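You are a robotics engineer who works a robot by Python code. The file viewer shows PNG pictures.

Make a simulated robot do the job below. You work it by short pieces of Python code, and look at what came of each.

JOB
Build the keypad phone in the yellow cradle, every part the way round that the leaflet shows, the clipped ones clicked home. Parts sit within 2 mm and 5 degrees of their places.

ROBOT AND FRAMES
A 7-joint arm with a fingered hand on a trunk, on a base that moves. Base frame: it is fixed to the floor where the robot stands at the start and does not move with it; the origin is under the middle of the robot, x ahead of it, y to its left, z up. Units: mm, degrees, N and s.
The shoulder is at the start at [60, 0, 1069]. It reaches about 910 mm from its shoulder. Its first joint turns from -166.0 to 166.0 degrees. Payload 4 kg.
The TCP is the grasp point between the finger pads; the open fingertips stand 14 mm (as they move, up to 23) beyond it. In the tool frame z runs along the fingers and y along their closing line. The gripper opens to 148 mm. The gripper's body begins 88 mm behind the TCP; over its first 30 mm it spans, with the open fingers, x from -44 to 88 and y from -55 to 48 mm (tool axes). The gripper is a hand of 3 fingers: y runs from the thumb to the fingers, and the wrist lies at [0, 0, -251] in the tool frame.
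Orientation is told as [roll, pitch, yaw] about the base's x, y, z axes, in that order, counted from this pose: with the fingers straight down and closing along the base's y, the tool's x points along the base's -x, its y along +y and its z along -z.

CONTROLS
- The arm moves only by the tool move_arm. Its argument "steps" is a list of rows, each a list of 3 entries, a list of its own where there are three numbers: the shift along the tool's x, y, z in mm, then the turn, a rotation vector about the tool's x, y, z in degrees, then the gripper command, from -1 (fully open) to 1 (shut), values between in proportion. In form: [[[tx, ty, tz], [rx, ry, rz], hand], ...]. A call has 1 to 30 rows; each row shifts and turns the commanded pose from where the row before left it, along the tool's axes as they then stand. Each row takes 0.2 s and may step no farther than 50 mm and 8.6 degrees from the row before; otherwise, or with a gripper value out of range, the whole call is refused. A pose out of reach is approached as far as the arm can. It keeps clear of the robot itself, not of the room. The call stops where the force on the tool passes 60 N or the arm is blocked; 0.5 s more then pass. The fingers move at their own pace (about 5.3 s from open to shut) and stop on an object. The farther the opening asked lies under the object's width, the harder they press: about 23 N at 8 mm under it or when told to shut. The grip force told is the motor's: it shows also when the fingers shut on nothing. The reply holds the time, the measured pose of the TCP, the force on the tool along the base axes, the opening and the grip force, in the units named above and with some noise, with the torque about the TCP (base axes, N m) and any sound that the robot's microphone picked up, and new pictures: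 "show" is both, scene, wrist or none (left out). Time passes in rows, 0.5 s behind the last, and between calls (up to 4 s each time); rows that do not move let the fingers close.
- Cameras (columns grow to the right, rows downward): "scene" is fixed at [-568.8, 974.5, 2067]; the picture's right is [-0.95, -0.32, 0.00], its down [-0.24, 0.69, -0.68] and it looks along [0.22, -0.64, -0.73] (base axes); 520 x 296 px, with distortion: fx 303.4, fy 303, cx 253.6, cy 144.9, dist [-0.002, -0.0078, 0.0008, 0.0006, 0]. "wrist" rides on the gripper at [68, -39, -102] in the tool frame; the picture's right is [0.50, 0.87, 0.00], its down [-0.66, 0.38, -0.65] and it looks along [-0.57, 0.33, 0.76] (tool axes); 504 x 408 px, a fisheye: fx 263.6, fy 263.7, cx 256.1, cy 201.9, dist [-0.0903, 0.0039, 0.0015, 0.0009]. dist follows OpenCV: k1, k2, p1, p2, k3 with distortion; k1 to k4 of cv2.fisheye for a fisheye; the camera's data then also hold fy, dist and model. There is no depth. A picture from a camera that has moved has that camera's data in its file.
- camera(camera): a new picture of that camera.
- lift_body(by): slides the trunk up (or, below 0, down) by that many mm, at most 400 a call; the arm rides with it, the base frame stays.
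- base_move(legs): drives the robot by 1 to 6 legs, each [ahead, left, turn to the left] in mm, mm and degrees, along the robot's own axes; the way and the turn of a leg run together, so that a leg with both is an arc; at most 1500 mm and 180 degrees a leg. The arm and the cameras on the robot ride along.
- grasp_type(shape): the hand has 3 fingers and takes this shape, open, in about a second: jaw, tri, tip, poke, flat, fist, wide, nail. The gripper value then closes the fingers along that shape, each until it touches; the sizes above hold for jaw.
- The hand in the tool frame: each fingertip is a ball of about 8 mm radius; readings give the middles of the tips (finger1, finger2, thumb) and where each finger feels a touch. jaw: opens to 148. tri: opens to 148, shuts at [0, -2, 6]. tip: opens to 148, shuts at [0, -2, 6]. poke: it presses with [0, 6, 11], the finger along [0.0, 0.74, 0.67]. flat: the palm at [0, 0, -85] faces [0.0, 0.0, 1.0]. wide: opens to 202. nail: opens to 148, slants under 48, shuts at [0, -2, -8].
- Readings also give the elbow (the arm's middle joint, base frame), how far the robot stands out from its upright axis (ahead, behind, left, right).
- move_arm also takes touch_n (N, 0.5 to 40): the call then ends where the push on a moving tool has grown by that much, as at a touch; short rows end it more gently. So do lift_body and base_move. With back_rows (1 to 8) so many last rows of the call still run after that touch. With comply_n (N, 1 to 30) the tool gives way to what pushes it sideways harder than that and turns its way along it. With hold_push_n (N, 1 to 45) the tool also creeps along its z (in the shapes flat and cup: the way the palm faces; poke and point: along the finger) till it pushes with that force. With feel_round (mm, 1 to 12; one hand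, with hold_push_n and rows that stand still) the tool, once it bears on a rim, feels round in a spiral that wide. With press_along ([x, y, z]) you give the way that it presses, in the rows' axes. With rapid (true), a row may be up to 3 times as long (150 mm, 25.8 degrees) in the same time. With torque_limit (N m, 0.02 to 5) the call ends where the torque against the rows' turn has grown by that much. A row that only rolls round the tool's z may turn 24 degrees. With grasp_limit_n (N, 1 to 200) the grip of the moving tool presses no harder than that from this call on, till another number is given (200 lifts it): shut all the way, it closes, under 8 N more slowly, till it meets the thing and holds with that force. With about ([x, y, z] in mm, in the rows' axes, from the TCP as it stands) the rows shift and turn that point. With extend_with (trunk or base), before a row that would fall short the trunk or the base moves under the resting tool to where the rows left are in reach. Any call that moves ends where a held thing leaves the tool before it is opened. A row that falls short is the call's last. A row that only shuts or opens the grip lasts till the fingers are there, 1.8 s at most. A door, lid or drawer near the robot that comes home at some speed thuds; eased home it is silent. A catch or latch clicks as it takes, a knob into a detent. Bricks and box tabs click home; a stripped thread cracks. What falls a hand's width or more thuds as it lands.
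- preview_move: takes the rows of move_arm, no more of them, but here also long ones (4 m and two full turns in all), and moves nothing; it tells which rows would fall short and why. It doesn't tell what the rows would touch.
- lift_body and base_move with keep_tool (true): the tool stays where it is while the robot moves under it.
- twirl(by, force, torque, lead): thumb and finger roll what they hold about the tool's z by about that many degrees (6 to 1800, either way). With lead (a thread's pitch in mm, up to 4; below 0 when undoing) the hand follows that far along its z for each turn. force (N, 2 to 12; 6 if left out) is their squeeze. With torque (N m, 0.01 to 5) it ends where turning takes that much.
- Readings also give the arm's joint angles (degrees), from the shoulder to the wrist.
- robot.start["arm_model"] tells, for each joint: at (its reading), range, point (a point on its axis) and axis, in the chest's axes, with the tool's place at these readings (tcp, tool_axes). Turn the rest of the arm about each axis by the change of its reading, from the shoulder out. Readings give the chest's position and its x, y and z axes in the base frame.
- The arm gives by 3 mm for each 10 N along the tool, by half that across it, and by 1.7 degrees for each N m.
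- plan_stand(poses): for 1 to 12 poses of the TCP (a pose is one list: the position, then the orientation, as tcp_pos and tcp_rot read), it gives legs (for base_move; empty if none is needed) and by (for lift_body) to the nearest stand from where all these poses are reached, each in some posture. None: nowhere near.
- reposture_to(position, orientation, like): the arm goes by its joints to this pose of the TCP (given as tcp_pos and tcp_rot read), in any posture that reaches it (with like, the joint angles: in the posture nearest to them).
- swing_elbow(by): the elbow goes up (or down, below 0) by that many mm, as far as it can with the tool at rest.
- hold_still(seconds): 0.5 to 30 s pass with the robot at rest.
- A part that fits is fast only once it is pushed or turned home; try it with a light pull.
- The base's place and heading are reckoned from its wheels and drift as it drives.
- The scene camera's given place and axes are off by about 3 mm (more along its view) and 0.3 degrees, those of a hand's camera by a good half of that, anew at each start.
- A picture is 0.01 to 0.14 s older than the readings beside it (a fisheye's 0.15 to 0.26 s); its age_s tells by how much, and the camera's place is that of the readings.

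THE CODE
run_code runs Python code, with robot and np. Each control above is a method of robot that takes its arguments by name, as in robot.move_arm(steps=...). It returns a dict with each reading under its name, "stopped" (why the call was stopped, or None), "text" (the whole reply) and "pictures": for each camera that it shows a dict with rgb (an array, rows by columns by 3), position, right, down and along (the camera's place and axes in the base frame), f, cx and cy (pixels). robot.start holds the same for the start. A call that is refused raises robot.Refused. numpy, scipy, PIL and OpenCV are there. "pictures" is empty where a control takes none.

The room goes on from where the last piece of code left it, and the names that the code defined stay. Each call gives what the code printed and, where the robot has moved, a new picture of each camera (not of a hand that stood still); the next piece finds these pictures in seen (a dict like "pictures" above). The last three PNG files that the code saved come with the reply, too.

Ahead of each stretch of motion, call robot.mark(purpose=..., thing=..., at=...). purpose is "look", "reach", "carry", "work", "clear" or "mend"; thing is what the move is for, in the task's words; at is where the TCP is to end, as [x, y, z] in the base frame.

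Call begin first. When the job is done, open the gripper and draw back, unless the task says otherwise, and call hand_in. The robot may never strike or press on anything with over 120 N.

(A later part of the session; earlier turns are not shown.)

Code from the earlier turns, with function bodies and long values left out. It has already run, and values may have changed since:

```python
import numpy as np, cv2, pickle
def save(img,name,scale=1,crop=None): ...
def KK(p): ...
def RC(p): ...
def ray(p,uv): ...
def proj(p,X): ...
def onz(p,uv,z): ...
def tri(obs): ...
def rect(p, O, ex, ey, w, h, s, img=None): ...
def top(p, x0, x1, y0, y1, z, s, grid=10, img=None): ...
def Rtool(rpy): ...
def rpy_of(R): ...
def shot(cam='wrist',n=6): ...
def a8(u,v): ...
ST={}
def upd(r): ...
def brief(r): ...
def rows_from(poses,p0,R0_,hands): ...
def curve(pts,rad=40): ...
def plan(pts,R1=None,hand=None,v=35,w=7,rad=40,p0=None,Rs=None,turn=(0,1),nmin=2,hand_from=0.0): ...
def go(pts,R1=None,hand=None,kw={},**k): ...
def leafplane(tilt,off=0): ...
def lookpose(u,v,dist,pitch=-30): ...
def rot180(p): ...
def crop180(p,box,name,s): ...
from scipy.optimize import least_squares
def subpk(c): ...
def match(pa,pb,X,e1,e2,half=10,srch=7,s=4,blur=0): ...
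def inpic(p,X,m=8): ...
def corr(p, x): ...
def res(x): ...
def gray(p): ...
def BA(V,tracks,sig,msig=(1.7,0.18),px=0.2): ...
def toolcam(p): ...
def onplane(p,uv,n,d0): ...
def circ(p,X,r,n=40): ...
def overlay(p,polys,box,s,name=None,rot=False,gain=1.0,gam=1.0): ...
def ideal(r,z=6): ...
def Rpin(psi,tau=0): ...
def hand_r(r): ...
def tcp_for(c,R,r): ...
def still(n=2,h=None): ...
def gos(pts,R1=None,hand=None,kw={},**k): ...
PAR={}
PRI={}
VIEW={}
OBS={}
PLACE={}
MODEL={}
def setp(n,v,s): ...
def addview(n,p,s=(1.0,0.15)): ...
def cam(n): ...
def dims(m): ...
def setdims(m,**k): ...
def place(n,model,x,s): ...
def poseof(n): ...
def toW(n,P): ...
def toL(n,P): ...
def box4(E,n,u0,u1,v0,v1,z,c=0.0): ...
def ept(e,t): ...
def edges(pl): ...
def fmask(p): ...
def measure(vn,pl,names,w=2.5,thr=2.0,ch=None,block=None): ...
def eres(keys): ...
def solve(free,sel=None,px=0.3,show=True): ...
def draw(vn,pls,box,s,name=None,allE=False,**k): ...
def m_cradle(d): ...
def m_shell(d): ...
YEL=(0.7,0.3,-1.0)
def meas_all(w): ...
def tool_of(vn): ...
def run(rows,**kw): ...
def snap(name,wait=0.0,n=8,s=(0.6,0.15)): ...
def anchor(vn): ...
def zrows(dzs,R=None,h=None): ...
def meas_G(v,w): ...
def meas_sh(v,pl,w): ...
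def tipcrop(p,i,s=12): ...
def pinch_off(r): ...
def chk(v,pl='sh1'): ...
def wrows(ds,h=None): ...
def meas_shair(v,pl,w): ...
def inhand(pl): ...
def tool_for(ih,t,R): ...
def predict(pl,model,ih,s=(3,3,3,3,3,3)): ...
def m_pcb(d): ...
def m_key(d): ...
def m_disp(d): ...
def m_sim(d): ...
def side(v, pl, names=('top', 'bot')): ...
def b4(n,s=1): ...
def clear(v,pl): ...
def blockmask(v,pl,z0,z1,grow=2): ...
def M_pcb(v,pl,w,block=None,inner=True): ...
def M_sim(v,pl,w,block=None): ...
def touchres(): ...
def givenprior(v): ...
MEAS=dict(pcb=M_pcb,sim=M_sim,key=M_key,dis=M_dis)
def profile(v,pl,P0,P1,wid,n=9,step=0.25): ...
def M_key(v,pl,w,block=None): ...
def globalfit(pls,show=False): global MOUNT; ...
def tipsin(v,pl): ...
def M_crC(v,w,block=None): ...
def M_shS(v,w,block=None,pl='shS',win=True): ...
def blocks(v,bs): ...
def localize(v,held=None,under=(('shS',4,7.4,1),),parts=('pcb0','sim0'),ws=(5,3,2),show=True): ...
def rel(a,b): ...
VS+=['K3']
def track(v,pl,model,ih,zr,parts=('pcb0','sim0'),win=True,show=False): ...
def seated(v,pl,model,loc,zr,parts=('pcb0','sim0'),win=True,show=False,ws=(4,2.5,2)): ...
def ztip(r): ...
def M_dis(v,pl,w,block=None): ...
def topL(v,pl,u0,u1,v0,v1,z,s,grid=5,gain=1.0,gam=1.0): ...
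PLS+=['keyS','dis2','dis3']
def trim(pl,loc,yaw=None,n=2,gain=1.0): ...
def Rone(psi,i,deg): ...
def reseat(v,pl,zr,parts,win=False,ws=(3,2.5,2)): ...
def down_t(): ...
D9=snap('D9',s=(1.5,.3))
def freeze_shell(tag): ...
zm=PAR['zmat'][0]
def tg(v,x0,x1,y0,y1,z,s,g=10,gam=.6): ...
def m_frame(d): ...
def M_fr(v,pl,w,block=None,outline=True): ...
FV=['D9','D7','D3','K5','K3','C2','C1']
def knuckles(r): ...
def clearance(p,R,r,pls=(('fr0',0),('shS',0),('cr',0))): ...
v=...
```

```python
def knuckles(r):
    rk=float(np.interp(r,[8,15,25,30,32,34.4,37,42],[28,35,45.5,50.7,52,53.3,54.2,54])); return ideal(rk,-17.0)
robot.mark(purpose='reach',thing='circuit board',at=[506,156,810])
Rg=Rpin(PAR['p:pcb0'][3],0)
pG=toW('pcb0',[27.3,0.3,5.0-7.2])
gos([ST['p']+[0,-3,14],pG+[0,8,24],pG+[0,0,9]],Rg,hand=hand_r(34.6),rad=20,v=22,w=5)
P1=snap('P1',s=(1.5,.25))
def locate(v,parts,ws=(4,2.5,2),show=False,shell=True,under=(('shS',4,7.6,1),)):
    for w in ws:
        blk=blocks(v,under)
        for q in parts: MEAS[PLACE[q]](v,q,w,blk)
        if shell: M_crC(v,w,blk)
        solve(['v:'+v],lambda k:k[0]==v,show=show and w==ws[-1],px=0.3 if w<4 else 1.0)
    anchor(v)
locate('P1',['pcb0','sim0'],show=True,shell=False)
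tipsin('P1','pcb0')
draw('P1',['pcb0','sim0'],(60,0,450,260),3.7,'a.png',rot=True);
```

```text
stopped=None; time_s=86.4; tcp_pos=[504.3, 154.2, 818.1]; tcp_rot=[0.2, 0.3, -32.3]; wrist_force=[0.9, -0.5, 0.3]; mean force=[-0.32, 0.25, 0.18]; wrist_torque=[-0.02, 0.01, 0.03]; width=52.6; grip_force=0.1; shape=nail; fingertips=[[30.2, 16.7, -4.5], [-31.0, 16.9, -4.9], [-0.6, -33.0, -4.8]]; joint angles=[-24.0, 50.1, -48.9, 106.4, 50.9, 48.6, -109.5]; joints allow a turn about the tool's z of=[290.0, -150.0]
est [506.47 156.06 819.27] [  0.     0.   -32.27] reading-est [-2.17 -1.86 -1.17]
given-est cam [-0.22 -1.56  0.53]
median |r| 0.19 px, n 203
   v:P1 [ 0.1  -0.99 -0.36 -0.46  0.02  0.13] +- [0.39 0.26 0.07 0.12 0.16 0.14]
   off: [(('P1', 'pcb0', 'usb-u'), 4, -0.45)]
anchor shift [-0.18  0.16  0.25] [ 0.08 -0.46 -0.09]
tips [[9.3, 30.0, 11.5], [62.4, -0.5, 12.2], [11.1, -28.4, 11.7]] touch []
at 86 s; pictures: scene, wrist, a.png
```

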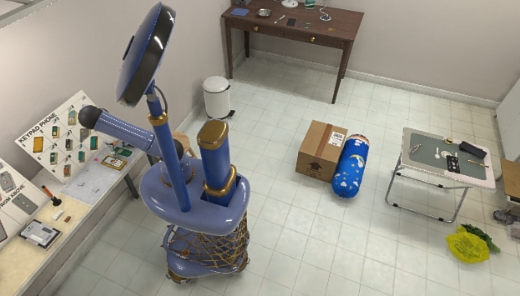

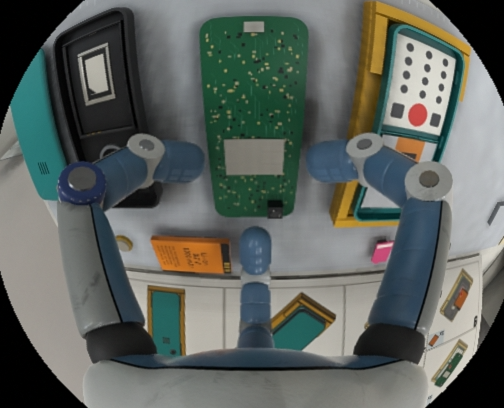

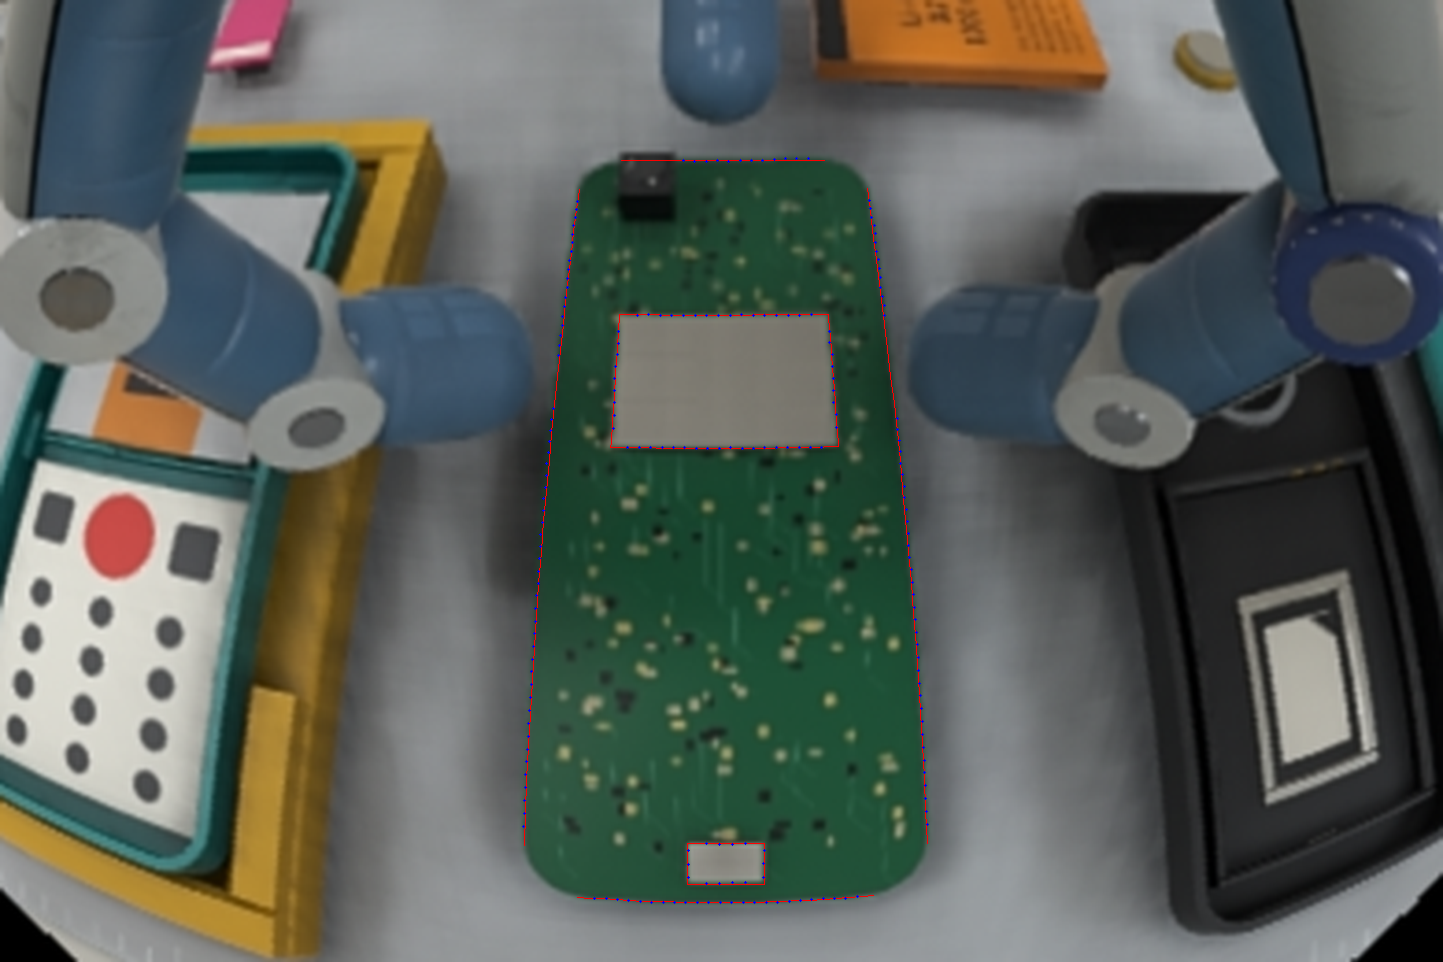

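```python
v='P1'
measure(v,'cr',[('woFR',1),('woNR',1),('midR',1),('etNR',-1)],2.5); measure(v,'cr',[('top+u',-1),('woNL',-1)],2.5,ch=YEL,block=blocks(v,[('shS',4,7.6,1)]))
M_key(v,'keyS2',2); M_fr(v,'fr0',2.5); OBS.pop((v,'fr0','top-v',0),None); measure(v,'fr0',[('top+v',-1),('rin+v',1),('rin-v',-1),('rin-u',-1)],2,thr=2)
for k in [k for k in OBS if k[1]=='fr0' and k[2][:3]=='bot' and k[0]!='w1']: del OBS[k]
for x in('P1','D9','D7'): givenprior(x); VS.append(x)
PLS+=['fr0','keyS2']; globalfit(PLS); anchor('P1')
Rg=Rpin(PAR['p:pcb0'][3],0); pG=toW('pcb0',[27.0,0.1,4.8-7.2])
print(clearance(pG+[0,0,1.2],Rg,34.2),clearance(pG,Rg,31.2))
draw('P1',['fr0'],(30,0,190,220),6,'a.png',rot=True,gam=.6);
```

```text
mount [ 0.52  0.33  1.46  0.05  0.12 -0.11] zmat [804.34]
dis {'A': 22.72, 'B': 18.83, 't': 2.7, 'o1': -7.25, 'ow': 9.4, 'c0': -14.58, 'c1': -10.07, 'cw': 6.03}
sim {'A': 12.48, 'B': 7.56, 't': 0.53, 'w0': -10.59, 'w1': -7.31, 'ww': 6.6}
sh {'A': 55.58, 'B': 23.83, 'h': 8.1, 't': 1.62, 'f': 1.96, 'k0': -47.49, 'k1': -5.62, 'kw': 17.48, 'w0': 6.13, 'w1': 43.69, 'ww': 15.84}
key {'A': 23.19, 'B': 19.76, 't': 1.9, 'ru': 14.78, 'rr': 6.29, 'd0': -18.34, 'du': 7.22, 'dv': 11.93, 'dr': 2.0}
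fr {'A': 55.5, 'B': 23.84, 'h': 7.01, 't': 1.66, 'f': 1.09, 'ru': 25.87, 'rz': 2.97, 'ro': 10.14, 'ri': 8.02, 'su': -23.72, 'sa': 14.82, 'sb': 9.26, 'sz': 2.07, 'pa': 10.05, 'pb': 6.03}
pcb {'A': 53.67, 'B': 21.86, 't': 0.75, 's0': 3.83, 's1': 23.85, 'sw': 13.95, 'sz': 1.15, 'u0': -51.31, 'u1': -46.27, 'uw': 4.02}
cr {'A': 63.01, 'B': 31.32, 'a': 56.31, 'b': 24.42, 'g': 27.77, 'h1': 10.18, 'h2': 14.16, 'c': 1.2}
cr [476.99 235.86   0.    -3.56  -0.     0.  ]
sh0 [518.95 315.27   0.   178.8   -0.    -0.  ]
sh2 [517.23 314.36  -0.   178.54  -0.    -0.  ]
sh5 [479.54 235.28  18.53  -3.48   0.14  -0.01]
shC [476.74 235.55  10.3   -3.57   0.52  -0.46]
pcb0 [479.44 156.67   8.2   -2.17   0.    -0.  ]
key0 [461.29 408.92  11.26 -11.49   0.    -0.  ]
dis0 [549.39 406.3   10.29   5.08  -0.     0.  ]
sim0 [577.27 249.58   8.09   4.4   -0.     0.  ]
shS [476.31 236.02  10.    -3.64  -0.    -0.  ]
key2 [450.1  237.96  21.66  -3.52   0.58   0.16]
keyS [449.77 237.18  14.18  -3.58  -0.14  -0.22]
dis2 [502.84 234.29  26.11  -2.67  -0.18   0.69]
dis3 [501.44 233.1   25.16  -3.63   0.44   0.45]
shSa [476.39 235.76  10.1   -3.58   0.     0.  ]
fr0 [462.69  82.34   7.36  -1.48   0.     0.  ]
keyS2 [449.98 237.33  14.15  -3.39  -0.    -0.01]
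anchor shift [ 0.1  -0.24  0.18] [0.26 0.52 0.1 ]
[[88.2, 1.5, 4.6], [55.2, 53.3, 44.2], [1.5, 92.0, 85.2]] [[86.6, 2.2, 3.6], [54.0, 52.3, 43.2], [1.3, 90.4, 83.6]]
at 86 s; pictures: a.png
```

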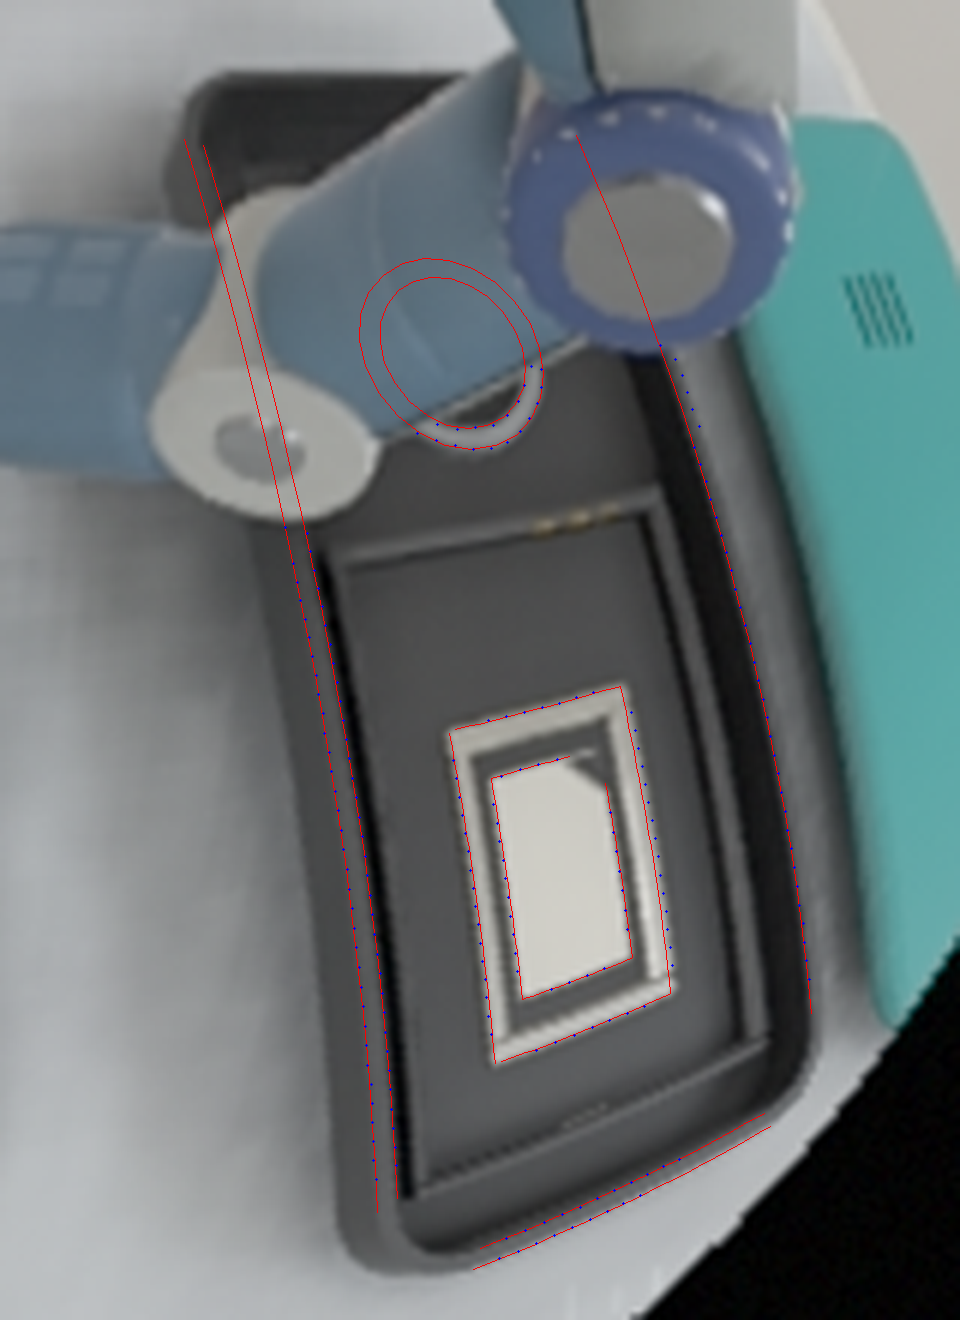

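```python
h=hand_r(27.5)
rows=plan([pG+[0,0,1.0]],Rg,v=4)+zrows([-1.0],Rg,h)+still(5,h)
r=run(rows,grasp_limit_n=3.5)
P2=snap('P2',s=(0.8,.25))
place('pcb1','pcb',PAR['p:pcb0'],[3,3,3,4,5,4])
locate('P2',['fr0','keyS2'],shell=False,under=())
for w in(4,2.5,2): M_pcb('P2','pcb1',w); solve(['p:pcb1'],lambda k:k[:2]==('P2','pcb1'),show=w==2)
tipsin('P2','pcb1')
```

```text
stopped=None; time_s=89.0; tcp_pos=[505.0, 154.0, 809.9]; tcp_rot=[-0.1, -0.2, -32.2]; wrist_force=[-0.1, -0.7, -1.1]; mean force=[-0.07, -0.02, 0.53]; wrist_torque=[-0.01, -0.03, 0.02]; width=46.8; grip_force=4.2; shape=nail; fingertips=[[25.7, 14.9, -7.7], [-25.7, 15.1, -8.2], [-0.7, -31.2, -7.6]]; touch=[[25.5, 11.6, -0.7], [-20.8, 15.7, -0.5], [3.2, -28.2, -0.5]]; joint angles=[-23.8, 51.0, -48.0, 106.5, 51.7, 47.1, -109.7]; joints allow a turn about the tool's z of=[290.0, -150.0]
est [506.42 155.75 810.14] [  0.     0.   -32.17] reading-est [-1.42 -1.75 -0.24]
given-est cam [-0.46  0.38 -0.64]
anchor shift [0.37 0.86 0.15] [-0.18 -0.1  -0.11]
median |r| 0.11 px, n 200
   p:pcb1 [478.49 157.69   8.88  -1.87   0.71   0.08] +- [0.03 0.03 0.07 0.04 0.14 0.33]
   off: []
tips [[13.6, 25.7, 4.8], [58.0, -0.1, 6.0], [13.1, -27.4, 4.9]] touch [[12.2, 22.8, -2.2], [54.2, 2.9, -1.7], [11.3, -22.9, -2.2]]
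at 89 s; pictures: scene, wrist
```

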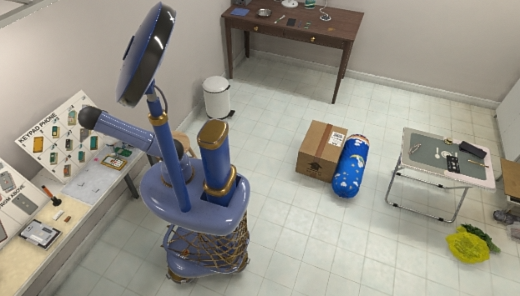

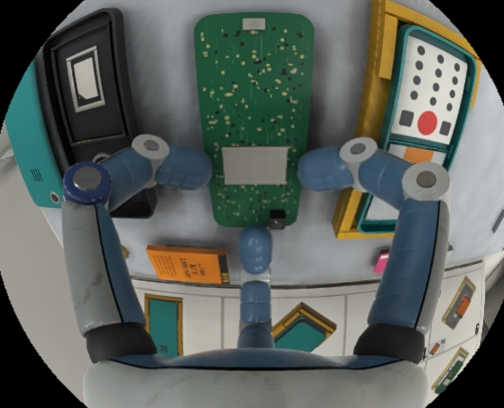

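```python
ih=inhand('pcb1')
pT,RT=tool_for(ih,toW('shS',[0,0,16]),poseof('shS')[1])
robot.mark(purpose='carry',thing='circuit board',at=(pT-[0,0,4]).round().tolist())
p1=ST['p']+[0,0,15]
rows=zrows([3,6,6])+plan([p1+[0,6,14],pT+[0,-10,11],pT],RT,p0=p1,v=18,rad=15); rows+=still(3)
r=run(rows)
P3=snap('P3',s=(1.5,.3))
track('P3','pcb2','pcb',ih,(-1,0),parts=('fr0','sim0'),win=False,show=True)
draw('P3',['pcb2','shS','cr','fr0','sim0'],(0,0,380,270),3.8,'a.png',rot=True);
```

```text
stopped=None; time_s=91.9; tcp_pos=[502.4, 232.6, 828.5]; tcp_rot=[0.2, -0.8, -34.0]; wrist_force=[0.3, -1.0, 0.0]; mean force=[-0.01, -0.22, -0.2]; wrist_torque=[0.0, -0.01, -0.02]; width=46.8; grip_force=3.5; shape=nail; fingertips=[[25.7, 14.9, -7.7], [-25.7, 15.1, -8.2], [-0.7, -31.2, -7.6]]; touch=[[25.7, 11.0, -0.8], [-20.9, 14.7, -2.0], [3.3, -27.8, -0.9]]; joint angles=[-35.8, 47.6, -50.1, 110.1, 50.6, 46.7, -98.7]; joints allow a turn about the tool's z of=[280.0, -160.0]
est [504.6  234.06 827.75] [  0.19  -0.83 -34.04] reading-est [-2.2  -1.46  0.75]
given-est cam [-0.96 -2.14  0.28]
median |r| 0.19 px, n 251
   v:P3 [-1.07 -0.41 -0.42 -0.03 -0.   -0.11] +- [0.08 0.13 0.07 0.05 0.03 0.02]
   off: [(('P3', 'fr0', 'bot+v'), 2, -0.42), (('P3', 'fr0', 'top-v'), 22, -0.91)]
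anchor shift [-0.6  -1.05  0.09] [-0.08 -0.03  0.08]
median |r| 0.18 px, n 179
   p:pcb2 [475.51 234.98  26.46  -3.58   0.28   0.3 ] +- [0.04 0.03 0.08 0.05 0.14 0.34]
   off: [(('P3', 'pcb2', 'top-u'), 27, 0.77), (('P3', 'pcb2', 'usb-u'), 5, -0.84), (('P3', 'pcb2', 'usb+v'), 4, 0.49)]
pcb2 in shS [-0.73 -1.09 16.46] yaw,pitch,roll [0.06 0.28 0.3 ]
tips [[13.1, 24.6, 20.8], [57.5, -1.1, 22.1], [12.6, -28.5, 21.0]] touch [[11.2, 21.2, 13.9], [53.3, 0.9, 15.9], [10.9, -23.6, 14.3]]
at 92 s; pictures: scene, wrist, a.png
```

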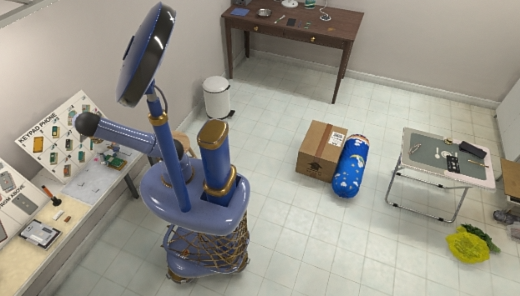

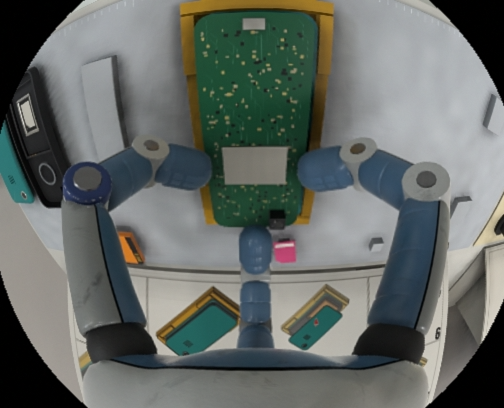

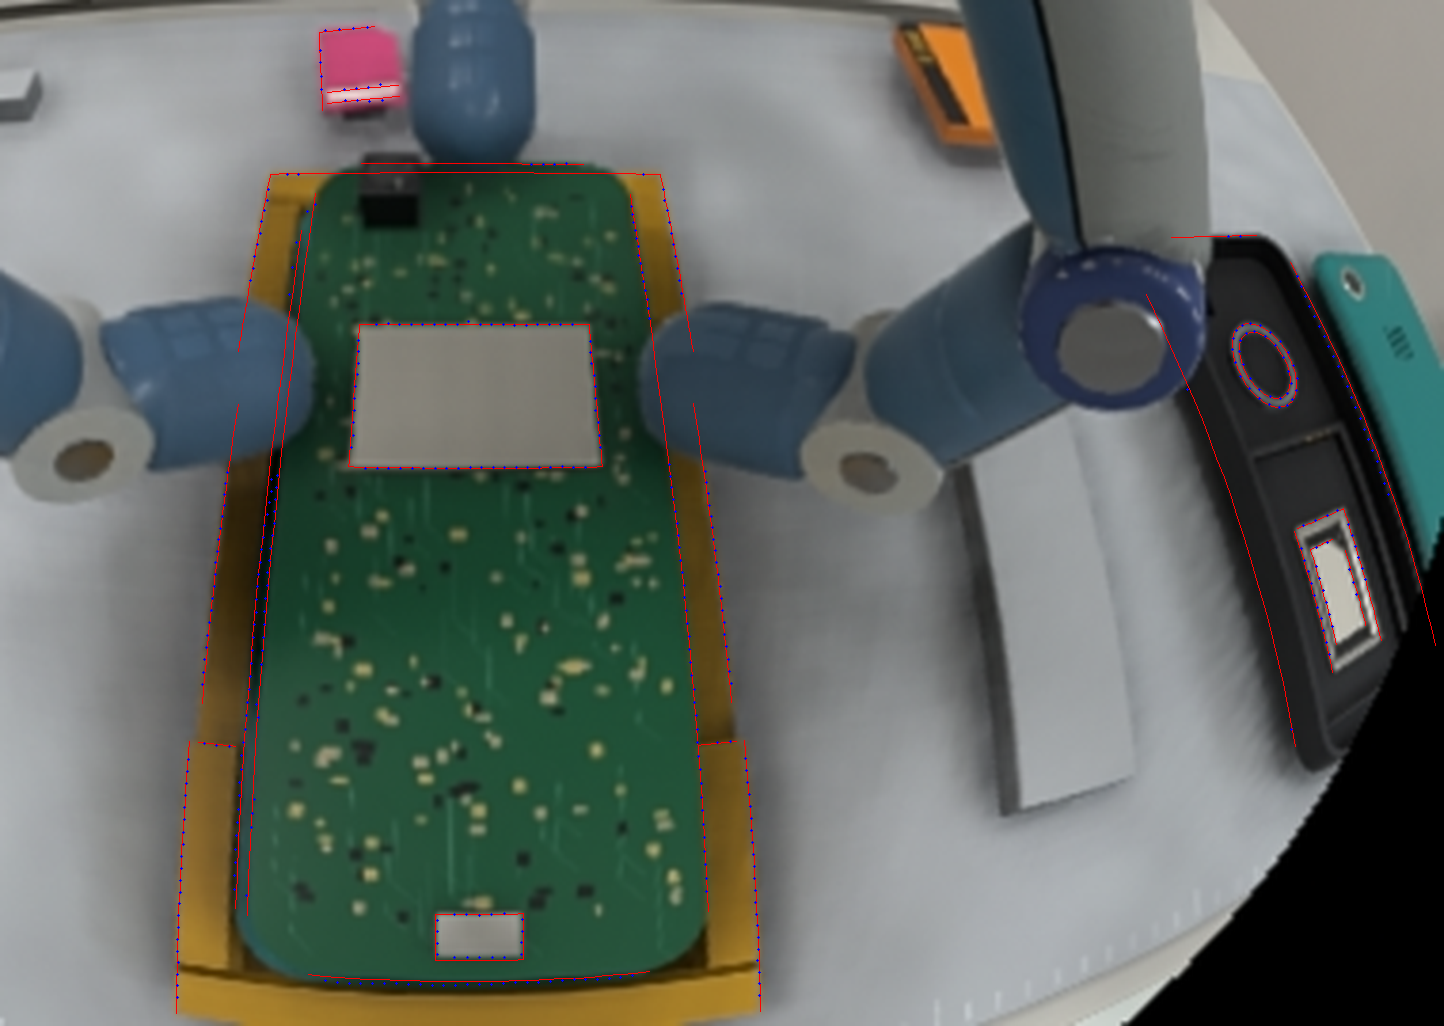

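```python
def M_fr(v,pl,w,block=None,outline=False):
    clear(v,pl)
    if outline: measure(v,pl,[(e[0],-e[1]) for e in side(v,pl) if e[0][:3]=='top'],w,thr=5,block=block)
    c=toL(pl,cam(v)['position']); d=dims('fr'); w2=min(w,2.0)
    measure(v,pl,[('ro',-1),('ri',1)]+b4('sp'),w2,thr=8,block=block)
    n=('so','sf')
    measure(v,pl,[(n[int(c[0]>d['su']+d['sa'])]+'+u',-1),(n[int(c[0]<d['su']-d['sa'])]+'-u',1),(n[int(c[1]>d['sb'])]+'+v',-1),(n[int(c[1]<-d['sb'])]+'-v',1)],w,thr=8,block=block)
MEAS['fr']=M_fr
ih=trim('pcb2',[0.1,0,12.5],yaw=0,n=3)
P4=snap('P4',s=(1.5,.3))
track('P4','pcb3','pcb',ih,(-1,0),parts=('fr0','sim0'),win=False,show=True)
overlay(P4,[],(165,0,345,245),5,'a.png',rot=True,gain=1.5);
```

```text
trim [ 0.9   1.01 -3.96]
stopped=None; time_s=93.2; tcp_pos=[503.0, 232.8, 822.0]; tcp_rot=[0.1, -0.7, -33.9]; wrist_force=[0.0, 0.3, -0.5]; mean force=[0.05, 0.11, 0.31]; wrist_torque=[-0.01, 0.03, -0.01]; width=46.8; grip_force=3.2; shape=nail; fingertips=[[25.7, 14.9, -7.7], [-25.7, 15.1, -8.2], [-0.7, -31.2, -7.6]]; touch=[[25.7, 11.4, -1.4], [-20.4, 15.7, -1.6], [3.0, -28.5, -1.2]]; joint angles=[-35.6, 48.1, -49.5, 109.9, 51.0, 46.3, -98.7]; joints allow a turn about the tool's z of=[280.0, -160.0]
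est [504.9  234.02 823.88] [  0.14  -0.9  -34.03] reading-est [-1.9  -1.22 -1.88]
given-est cam [-0.42 -1.6  -0.6 ]
median |r| 0.15 px, n 266
   v:P4 [ 0.24 -0.44  0.38  0.04  0.11 -0.02] +- [0.07 0.12 0.05 0.05 0.03 0.02]
   off: [(('P4', 'sim0', 'wh-u'), 4, 0.7), (('P4', 'cr', 'etNL'), 3, 0.61)]
anchor shift [-0.12  0.49 -0.64] [0.07 0.04 0.09]
median |r| 0.28 px, n 118
   p:pcb3 [476.42 236.44  21.75  -3.52   0.3   -0.17] +- [0.05 0.03 0.1  0.05 0.15 0.36]
   off: [(('P4', 'pcb3', 'top+v'), 32, -0.93), (('P4', 'pcb3', 'top-v'), 7, 0.54), (('P4', 'pcb3', 'usb-u'), 5, -0.49), (('P4', 'pcb3', 'usb+v'), 4, 0.4), (('P4', 'pcb3', 'usb-v'), 4, -0.38)]
pcb3 in shS [ 0.08  0.42 11.75] yaw,pitch,roll [ 0.11  0.3  -0.17]
tips [[13.7, 26.2, 16.3], [58.2, 0.4, 17.5], [13.3, -27.0, 16.4]] touch [[12.0, 23.1, 10.0], [54.0, 3.6, 10.8], [11.5, -22.8, 10.0]]
at 93 s; pictures: scene, wrist, a.png
```

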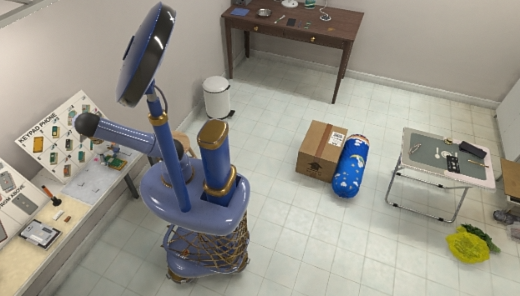

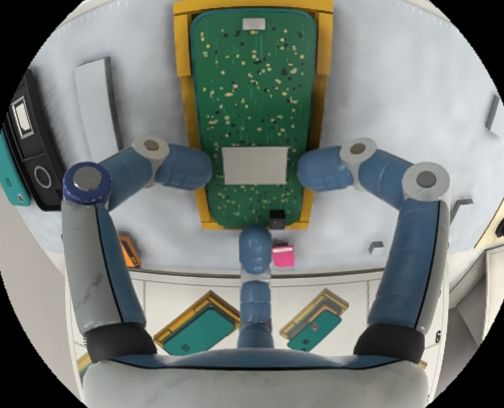

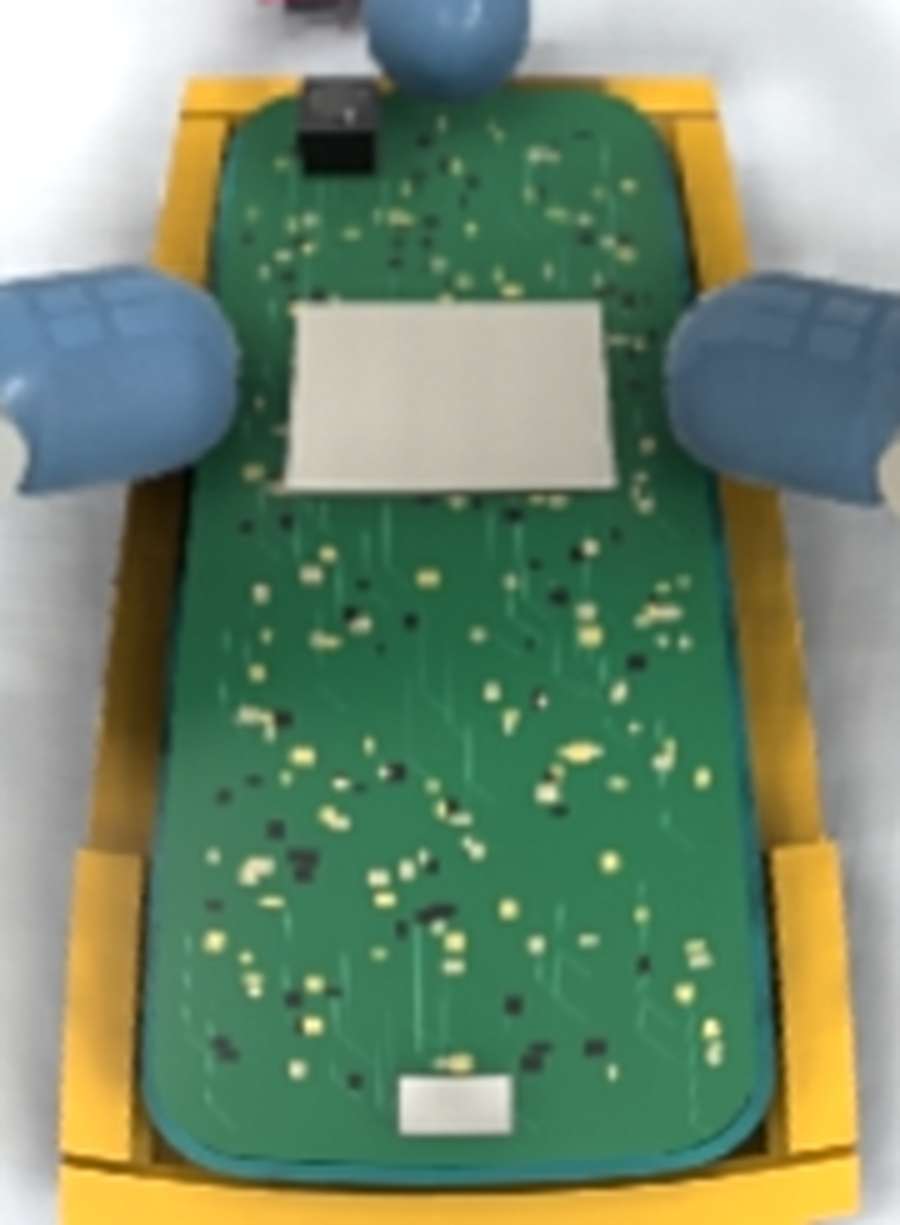

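```python
robot.mark(purpose='clear',thing='circuit board',at=(ST['p']+[0,0,12]).round().tolist())
h=hand_r(34.2)
r=run(zrows([0,0.8,1.2,2,4,5],h=h)+still(2,h))
P5=snap('P5',s=(1.5,.3))
def M_pcbin(v,pl,w,block=None):
    clear(v,pl); measure(v,pl,b4('sh')+b4('usb'),w,thr=8,block=block)
MEAS['pcb']=M_pcbin
seated('P5','pcbS','pcb',[0,0,7],(-1,0),parts=('fr0','sim0'),win=False,show=True)
draw('P5',['pcbS','shS'],(165,0,345,225),6,'a.png',rot=True,gain=1.4);
```

```text
stopped=None; time_s=95.4; tcp_pos=[503.1, 233.1, 836.4]; tcp_rot=[0.1, -0.7, -33.9]; wrist_force=[-0.3, 0.4, -0.2]; mean force=[-0.53, -0.03, -0.15]; wrist_torque=[-0.01, -0.02, 0.03]; width=52.2; grip_force=0.0; shape=nail; fingertips=[[30.4, 16.5, -4.9], [-28.7, 17.1, -4.9], [0.1, -34.1, -4.6]]; joint angles=[-36.4, 46.6, -50.7, 110.0, 49.3, 47.5, -97.6]; joints allow a turn about the tool's z of=[280.0, -160.0]
est [504.78 234.51 836.24] [  0.18  -0.82 -33.94] reading-est [-1.68 -1.41  0.16]
given-est cam [-2.85 -1.54 -1.42]
median |r| 0.22 px, n 350
   v:P5 [ 0.05 -0.68 -0.74 -0.08  0.02 -0.04] +- [0.09 0.15 0.06 0.05 0.03 0.02]
   off: [(('P5', 'sim0', 'wh-u'), 4, 0.74), (('P5', 'cr', 'etNL'), 3, 0.46), (('P5', 'shS', 'rim+v'), 47, -0.43)]
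anchor shift [-0.84  0.14  0.22] [-0.02 -0.08  0.04]
median |r| 0.23 px, n 64
   p:pcbS [475.74 236.13  17.09  -2.75   0.84  -0.45] +- [0.08 0.04 0.22 0.06 0.47 0.68]
   off: [(('P5', 'pcbS', 'usb+u'), 4, 0.56), (('P5', 'pcbS', 'usb-u'), 4, -0.47)]
pcbS in shS [-0.58  0.07  7.09] yaw,pitch,roll [ 0.88  0.84 -0.45]
at 95 s; pictures: scene, wrist, a.png
```

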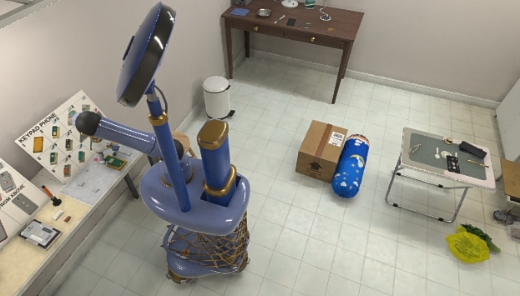

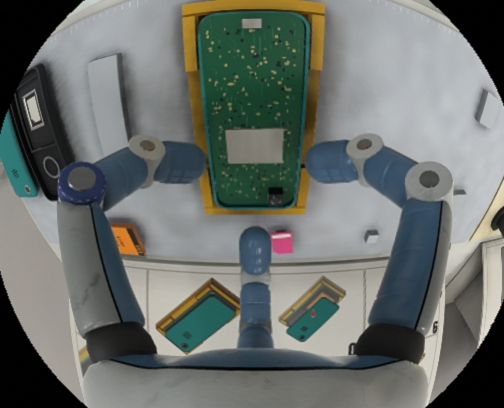

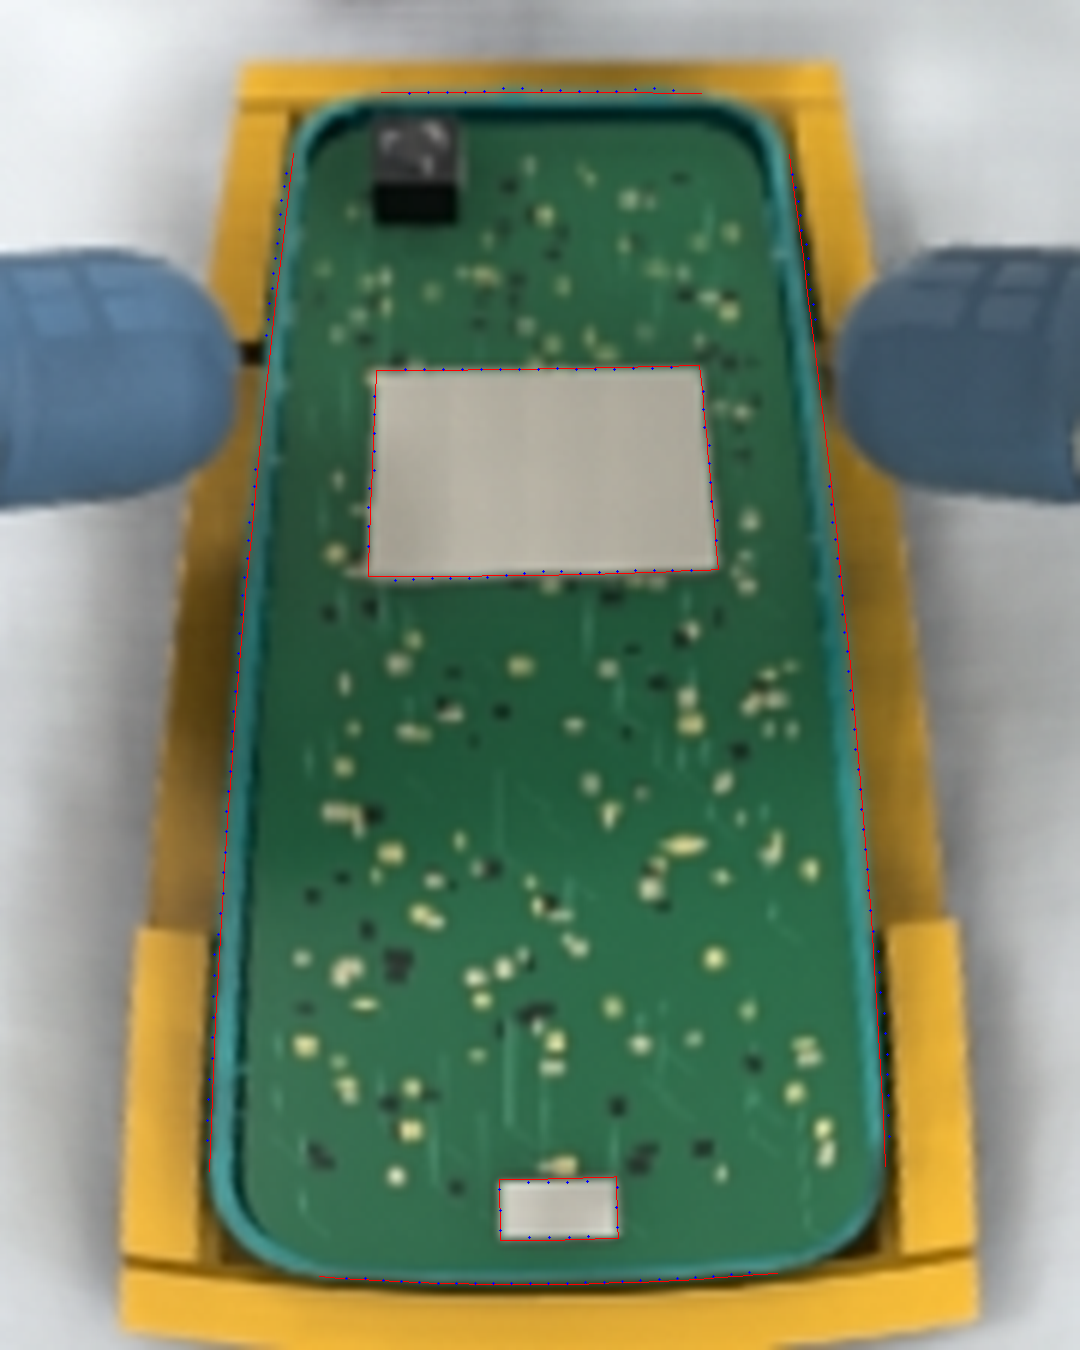

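```python
def dense(vref,plref,v,pl,pts,half=4,show=True,fix=None):
    for it in range(3):
        tr,Rr=poseof(plref); t,R=poseof(pl); L=[];U=[]; cv_=cam(v); cr_=cam(vref); s=6; sr=2
        for q in pts:
            q=np.array(q,float); ok=True
            for vv,cc,pp in((v,cv_,pl),(vref,cr_,plref)):
                u=np.round(proj(cc,toW(pp,q+half*np.array([[1,1,0],[1,-1,0],[-1,1,0],[-1,-1,0],[0,0,0]])))).astype(int)
                if (u<0).any() or (u[:,0]>503).any() or (u[:,1]>407).any() or fmask(VIEW[vv])[u[:,1],u[:,0]].any(): ok=False
            if not ok: continue
            A=rect(cr_,tr+Rr@(q-[half,half,0]),Rr[:,0],Rr[:,1],2*half,2*half,s).mean(2); B=rect(cv_,t+R@(q-[half+sr,half+sr,0]),R[:,0],R[:,1],2*(half+sr),2*(half+sr),s).mean(2)
            m=subpk(cv2.matchTemplate(B,A,cv2.TM_CCOEFF_NORMED))
            if m and m[2]>0.85: L.append(q); U.append(proj(cv_,t+R@(q+[m[0]/s-sr,m[1]/s-sr,0])))
        L=np.array(L);U=np.array(U); x0=PAR['p:'+pl].copy()
        def f(x): PAR['p:'+pl]=x0+x; return (proj(cv_,toW(pl,L))-U).ravel()
        so=least_squares(f,np.zeros(6),loss='soft_l1',f_scale=.15,diff_step=None); f(so.x)
    if show: print(len(L),'rms',np.sqrt(np.mean(so.fun**2)).round(3),'sd',(np.sqrt(np.diag(np.linalg.inv(so.jac.T@so.jac)))*np.sqrt(np.mean(so.fun**2))).round(2)); rel(pl,'shS')
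PP=[(u,v_,0) for u in(-41,-34,-27,-20,-13,-6,-1.5,31,36) for v_ in(-15,-7.5,0,7.5,15)]+[(-46,12,0),(-46,-12,0),(43,-12,0),(43,-4,0),(47,0,0),(47,-9,0)]
dense('P1','pcb0','P5','pcbS',PP); dense('P1','pcb0','P4','pcb3',PP)
print([toL('shS',toW('pcbS',c)).round(2).tolist() for c in[(50,20,0),(50,-20,0),(-50,20,0),(-50,-20,0)]])
save(np.vstack([topL('P5','shS',38,62,-30,30,8.1,16,5,1.6),topL('P5','shS',-60,-25,-30,30,8.1,16,5,1.6)]),'a.png')
```

```text
51 rms 0.098 sd [0.02 0.01 0.05 0.02 0.06 0.12]
pcbS in shS [-0.77 -0.03  7.34] yaw,pitch,roll [ 0.82  1.45 -0.31]
49 rms 0.093 sd [0.01 0.01 0.04 0.01 0.04 0.09]
pcb3 in shS [ 0.12  0.35 11.2 ] yaw,pitch,roll [ 0.04 -0.17 -0.31]
[[48.92, 20.69, 5.97], [49.5, -19.31, 6.19], [-51.03, 19.25, 8.5], [-50.46, -20.74, 8.71]]
at 95 s; pictures: a.png
```

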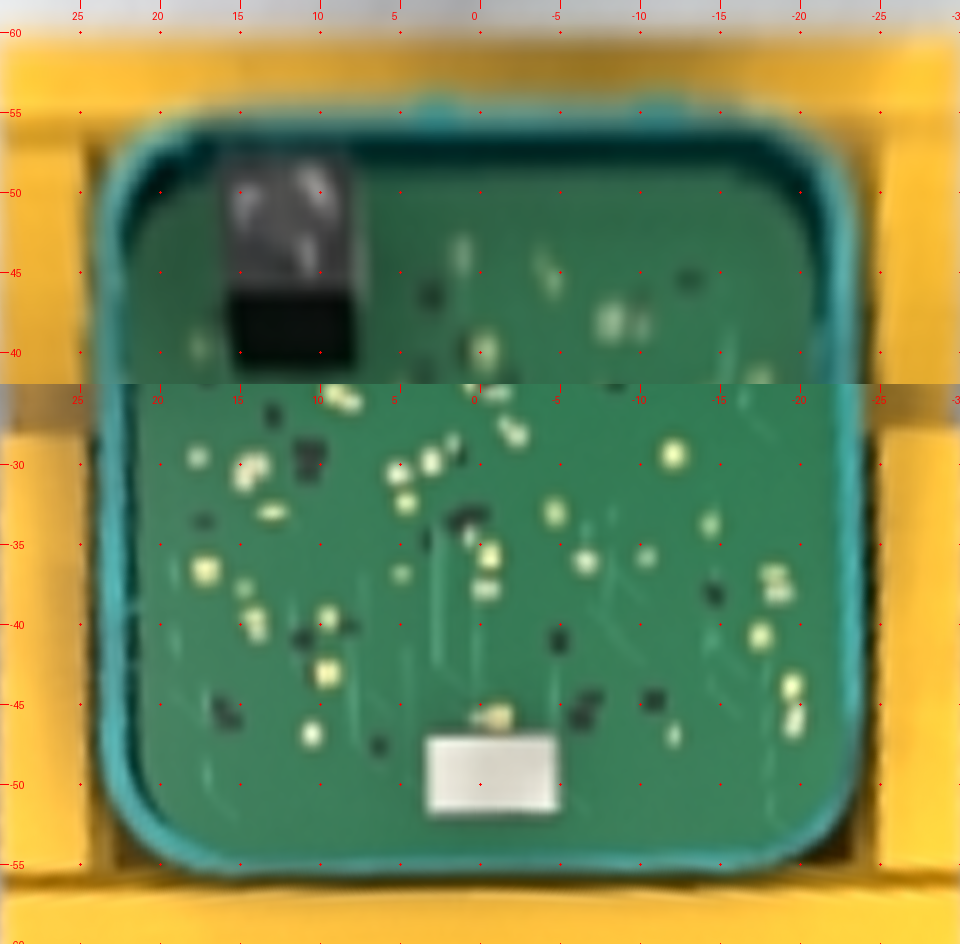

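```python
psiS=PAR['p:shS'][3]; RS=poseof('shS')[1]
Rn=Rone(psiS,0,18); tip=np.array([29.8,17.0,-4.9])
pN=toW('shS',[-20,0,7.9+7.6+3])-Rn@tip
print([toL('shS',pN+Rn@t).round(1) for t in P5['tips']],clearance(pN-[0,0,5],Rn,34.2))
robot.mark(purpose='mend',thing='circuit board',at=(pN-[0,0,4]).round().tolist())
r=run(plan([pN+[0,0,9],pN],Rn,v=14,w=6))
r=run(zrows([-0.8]*8),touch_n=1.8)
ST['p']=pN-[0,0,4.2]; ST['R']=Rn
if r.get('touch') and r['touch'][0] is not None:
    r=run(wrows([RS@np.array([0.7,0.3,0])]*4)+still(3),hold_push_n=1.8,press_along=down_t())
    ST['p']=pN+RS@np.array([2.8,1.2,-5.2]); ST['R']=Rn
P6=snap('P6',s=(1.5,.3))
locate('P6',['fr0','sim0'],show=True)
freeze_shell('b')
for w in(3,2): M_shS('P6',w,win=False); solve(['p:shS'],lambda k:k[:2]==('P6','shS'),show=w==2)
rel('shS','cr')
dense('P1','pcb0','P6','pcbS',PP)
print([toL('shS',toW('pcbS',c)).round(2).tolist() for c in[(50,20,0),(50,-20,0),(-50,20,0),(-50,-20,0)]])
draw('P6',['shS'],(230,70,430,270),6,'a.png',rot=True,gain=1.4);
```

```text
[array([-20.8,  -0.1,  18.4]), array([ 29.5, -27. ,  34.1]), array([-21. , -57. ,  34.1])] [[141.6, 1.8, 9.7], [102.5, 26.4, 34.3], [63.8, 49.0, 48.8]]
stopped=None; time_s=96.9; tcp_pos=[470.9, 204.4, 837.1]; tcp_rot=[-9.2, -15.2, -32.5]; wrist_force=[-0.1, -0.1, -0.7]; wrist_torque=[0.0, 0.02, 0.01]; width=52.2; grip_force=0.1; shape=nail; fingertips=[[30.4, 16.5, -4.9], [-28.7, 17.1, -4.9], [0.1, -34.1, -4.6]]; joint angles=[-50.7, 46.0, -58.0, 123.6, 48.1, 28.9, -94.4]; joints allow a turn about the tool's z of=[280.0, -170.0]
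est [471.67 206.78 838.78] [ -9.23 -15.52 -32.38] reading-est [-0.77 -2.38 -1.68]
(pose from readings)
stopped=stopped in row 6: the force on the tool changed by as much as was asked; the commanded pose now lies on the row's line, as far along as the tool got; time_s=98.7; tcp_pos=[469.7, 204.6, 833.5]; tcp_rot=[-9.1, -15.2, -32.6]; wrist_force=[0.5, -0.3, 1.0]; wrist_torque=[0.02, 0.0, -0.01]; width=52.2; grip_force=0.0; shape=nail; fingertips=[[29.0, 16.7, -6.3], [-28.7, 17.1, -4.9], [0.1, -34.1, -4.6]]; touch=[[31.9, 18.1, 2.0], None, None]; joint angles=[-50.2, 46.2, -57.3, 123.5, 48.4, 28.6, -94.5]; joints allow a turn about the tool's z of=[280.0, -170.0]; stopped in row 6=the force on the tool changed by as much as was asked; the commanded pose now lies on the row's line, as far along as the tool got
est [470.47 206.98 835.18] [ -9.13 -15.52 -32.48] reading-est [-0.77 -2.38 -1.68]
(pose from readings)
stopped=None; time_s=100.4; tcp_pos=[473.6, 205.7, 830.6]; tcp_rot=[-9.1, -15.1, -32.5]; wrist_force=[-1.1, -0.1, 1.5]; mean force=[-0.11, 0.04, 0.97]; wrist_torque=[0.08, 0.02, -0.02]; width=52.2; grip_force=0.1; shape=nail; fingertips=[[29.0, 16.7, -6.3], [-28.7, 17.1, -4.9], [0.1, -34.1, -4.6]]; touch=[[31.1, 18.0, 1.0], None, None]; joint angles=[-49.9, 46.7, -56.9, 122.8, 48.5, 28.7, -94.2]; joints allow a turn about the tool's z of=[280.0, -170.0]
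est [475.57 207.88 831.68] [ -9.23 -15.42 -32.28] reading-est [-1.97 -2.18 -1.08]
given-est cam [ 0.03 -2.24 -1.26]
median |r| 0.13 px, n 219
   v:P6 [0.22 0.5  1.86 0.26 0.11 0.19] +- [0.11 0.12 0.06 0.05 0.04 0.02]
   off: [(('P6', 'fr0', 'ri'), 3, 0.44), (('P6', 'sim0', 'wh-u'), 3, 0.66), (('P6', 'cr', 'top+u'), 20, -0.57)]
anchor shift [ 1.35  0.02 -1.32] [ 0.24  0.22 -0.11]
median |r| 0.17 px, n 127
   p:shS [476.48 236.02   9.85  -3.28   0.     0.  ] +- [0.05 0.05 0.1  0.1  0.   0.  ]
   off: [(('P6', 'shS', 'rim+u'), 13, 0.55)]
shS in cr [-0.52  0.13  9.85] yaw,pitch,roll [ 0.28  0.   -0.  ]
27 rms 0.104 sd [0.07 0.01 0.09 0.02 0.06 0.12]
pcbS in shS [0.36 0.01 6.29] yaw,pitch,roll [ 0.15  0.   -0.14]
[[50.31, 20.14, 6.24], [50.41, -19.86, 6.34], [-49.69, 19.87, 6.25], [-49.59, -20.13, 6.34]]
at 100 s; pictures: scene, wrist, a.png
```

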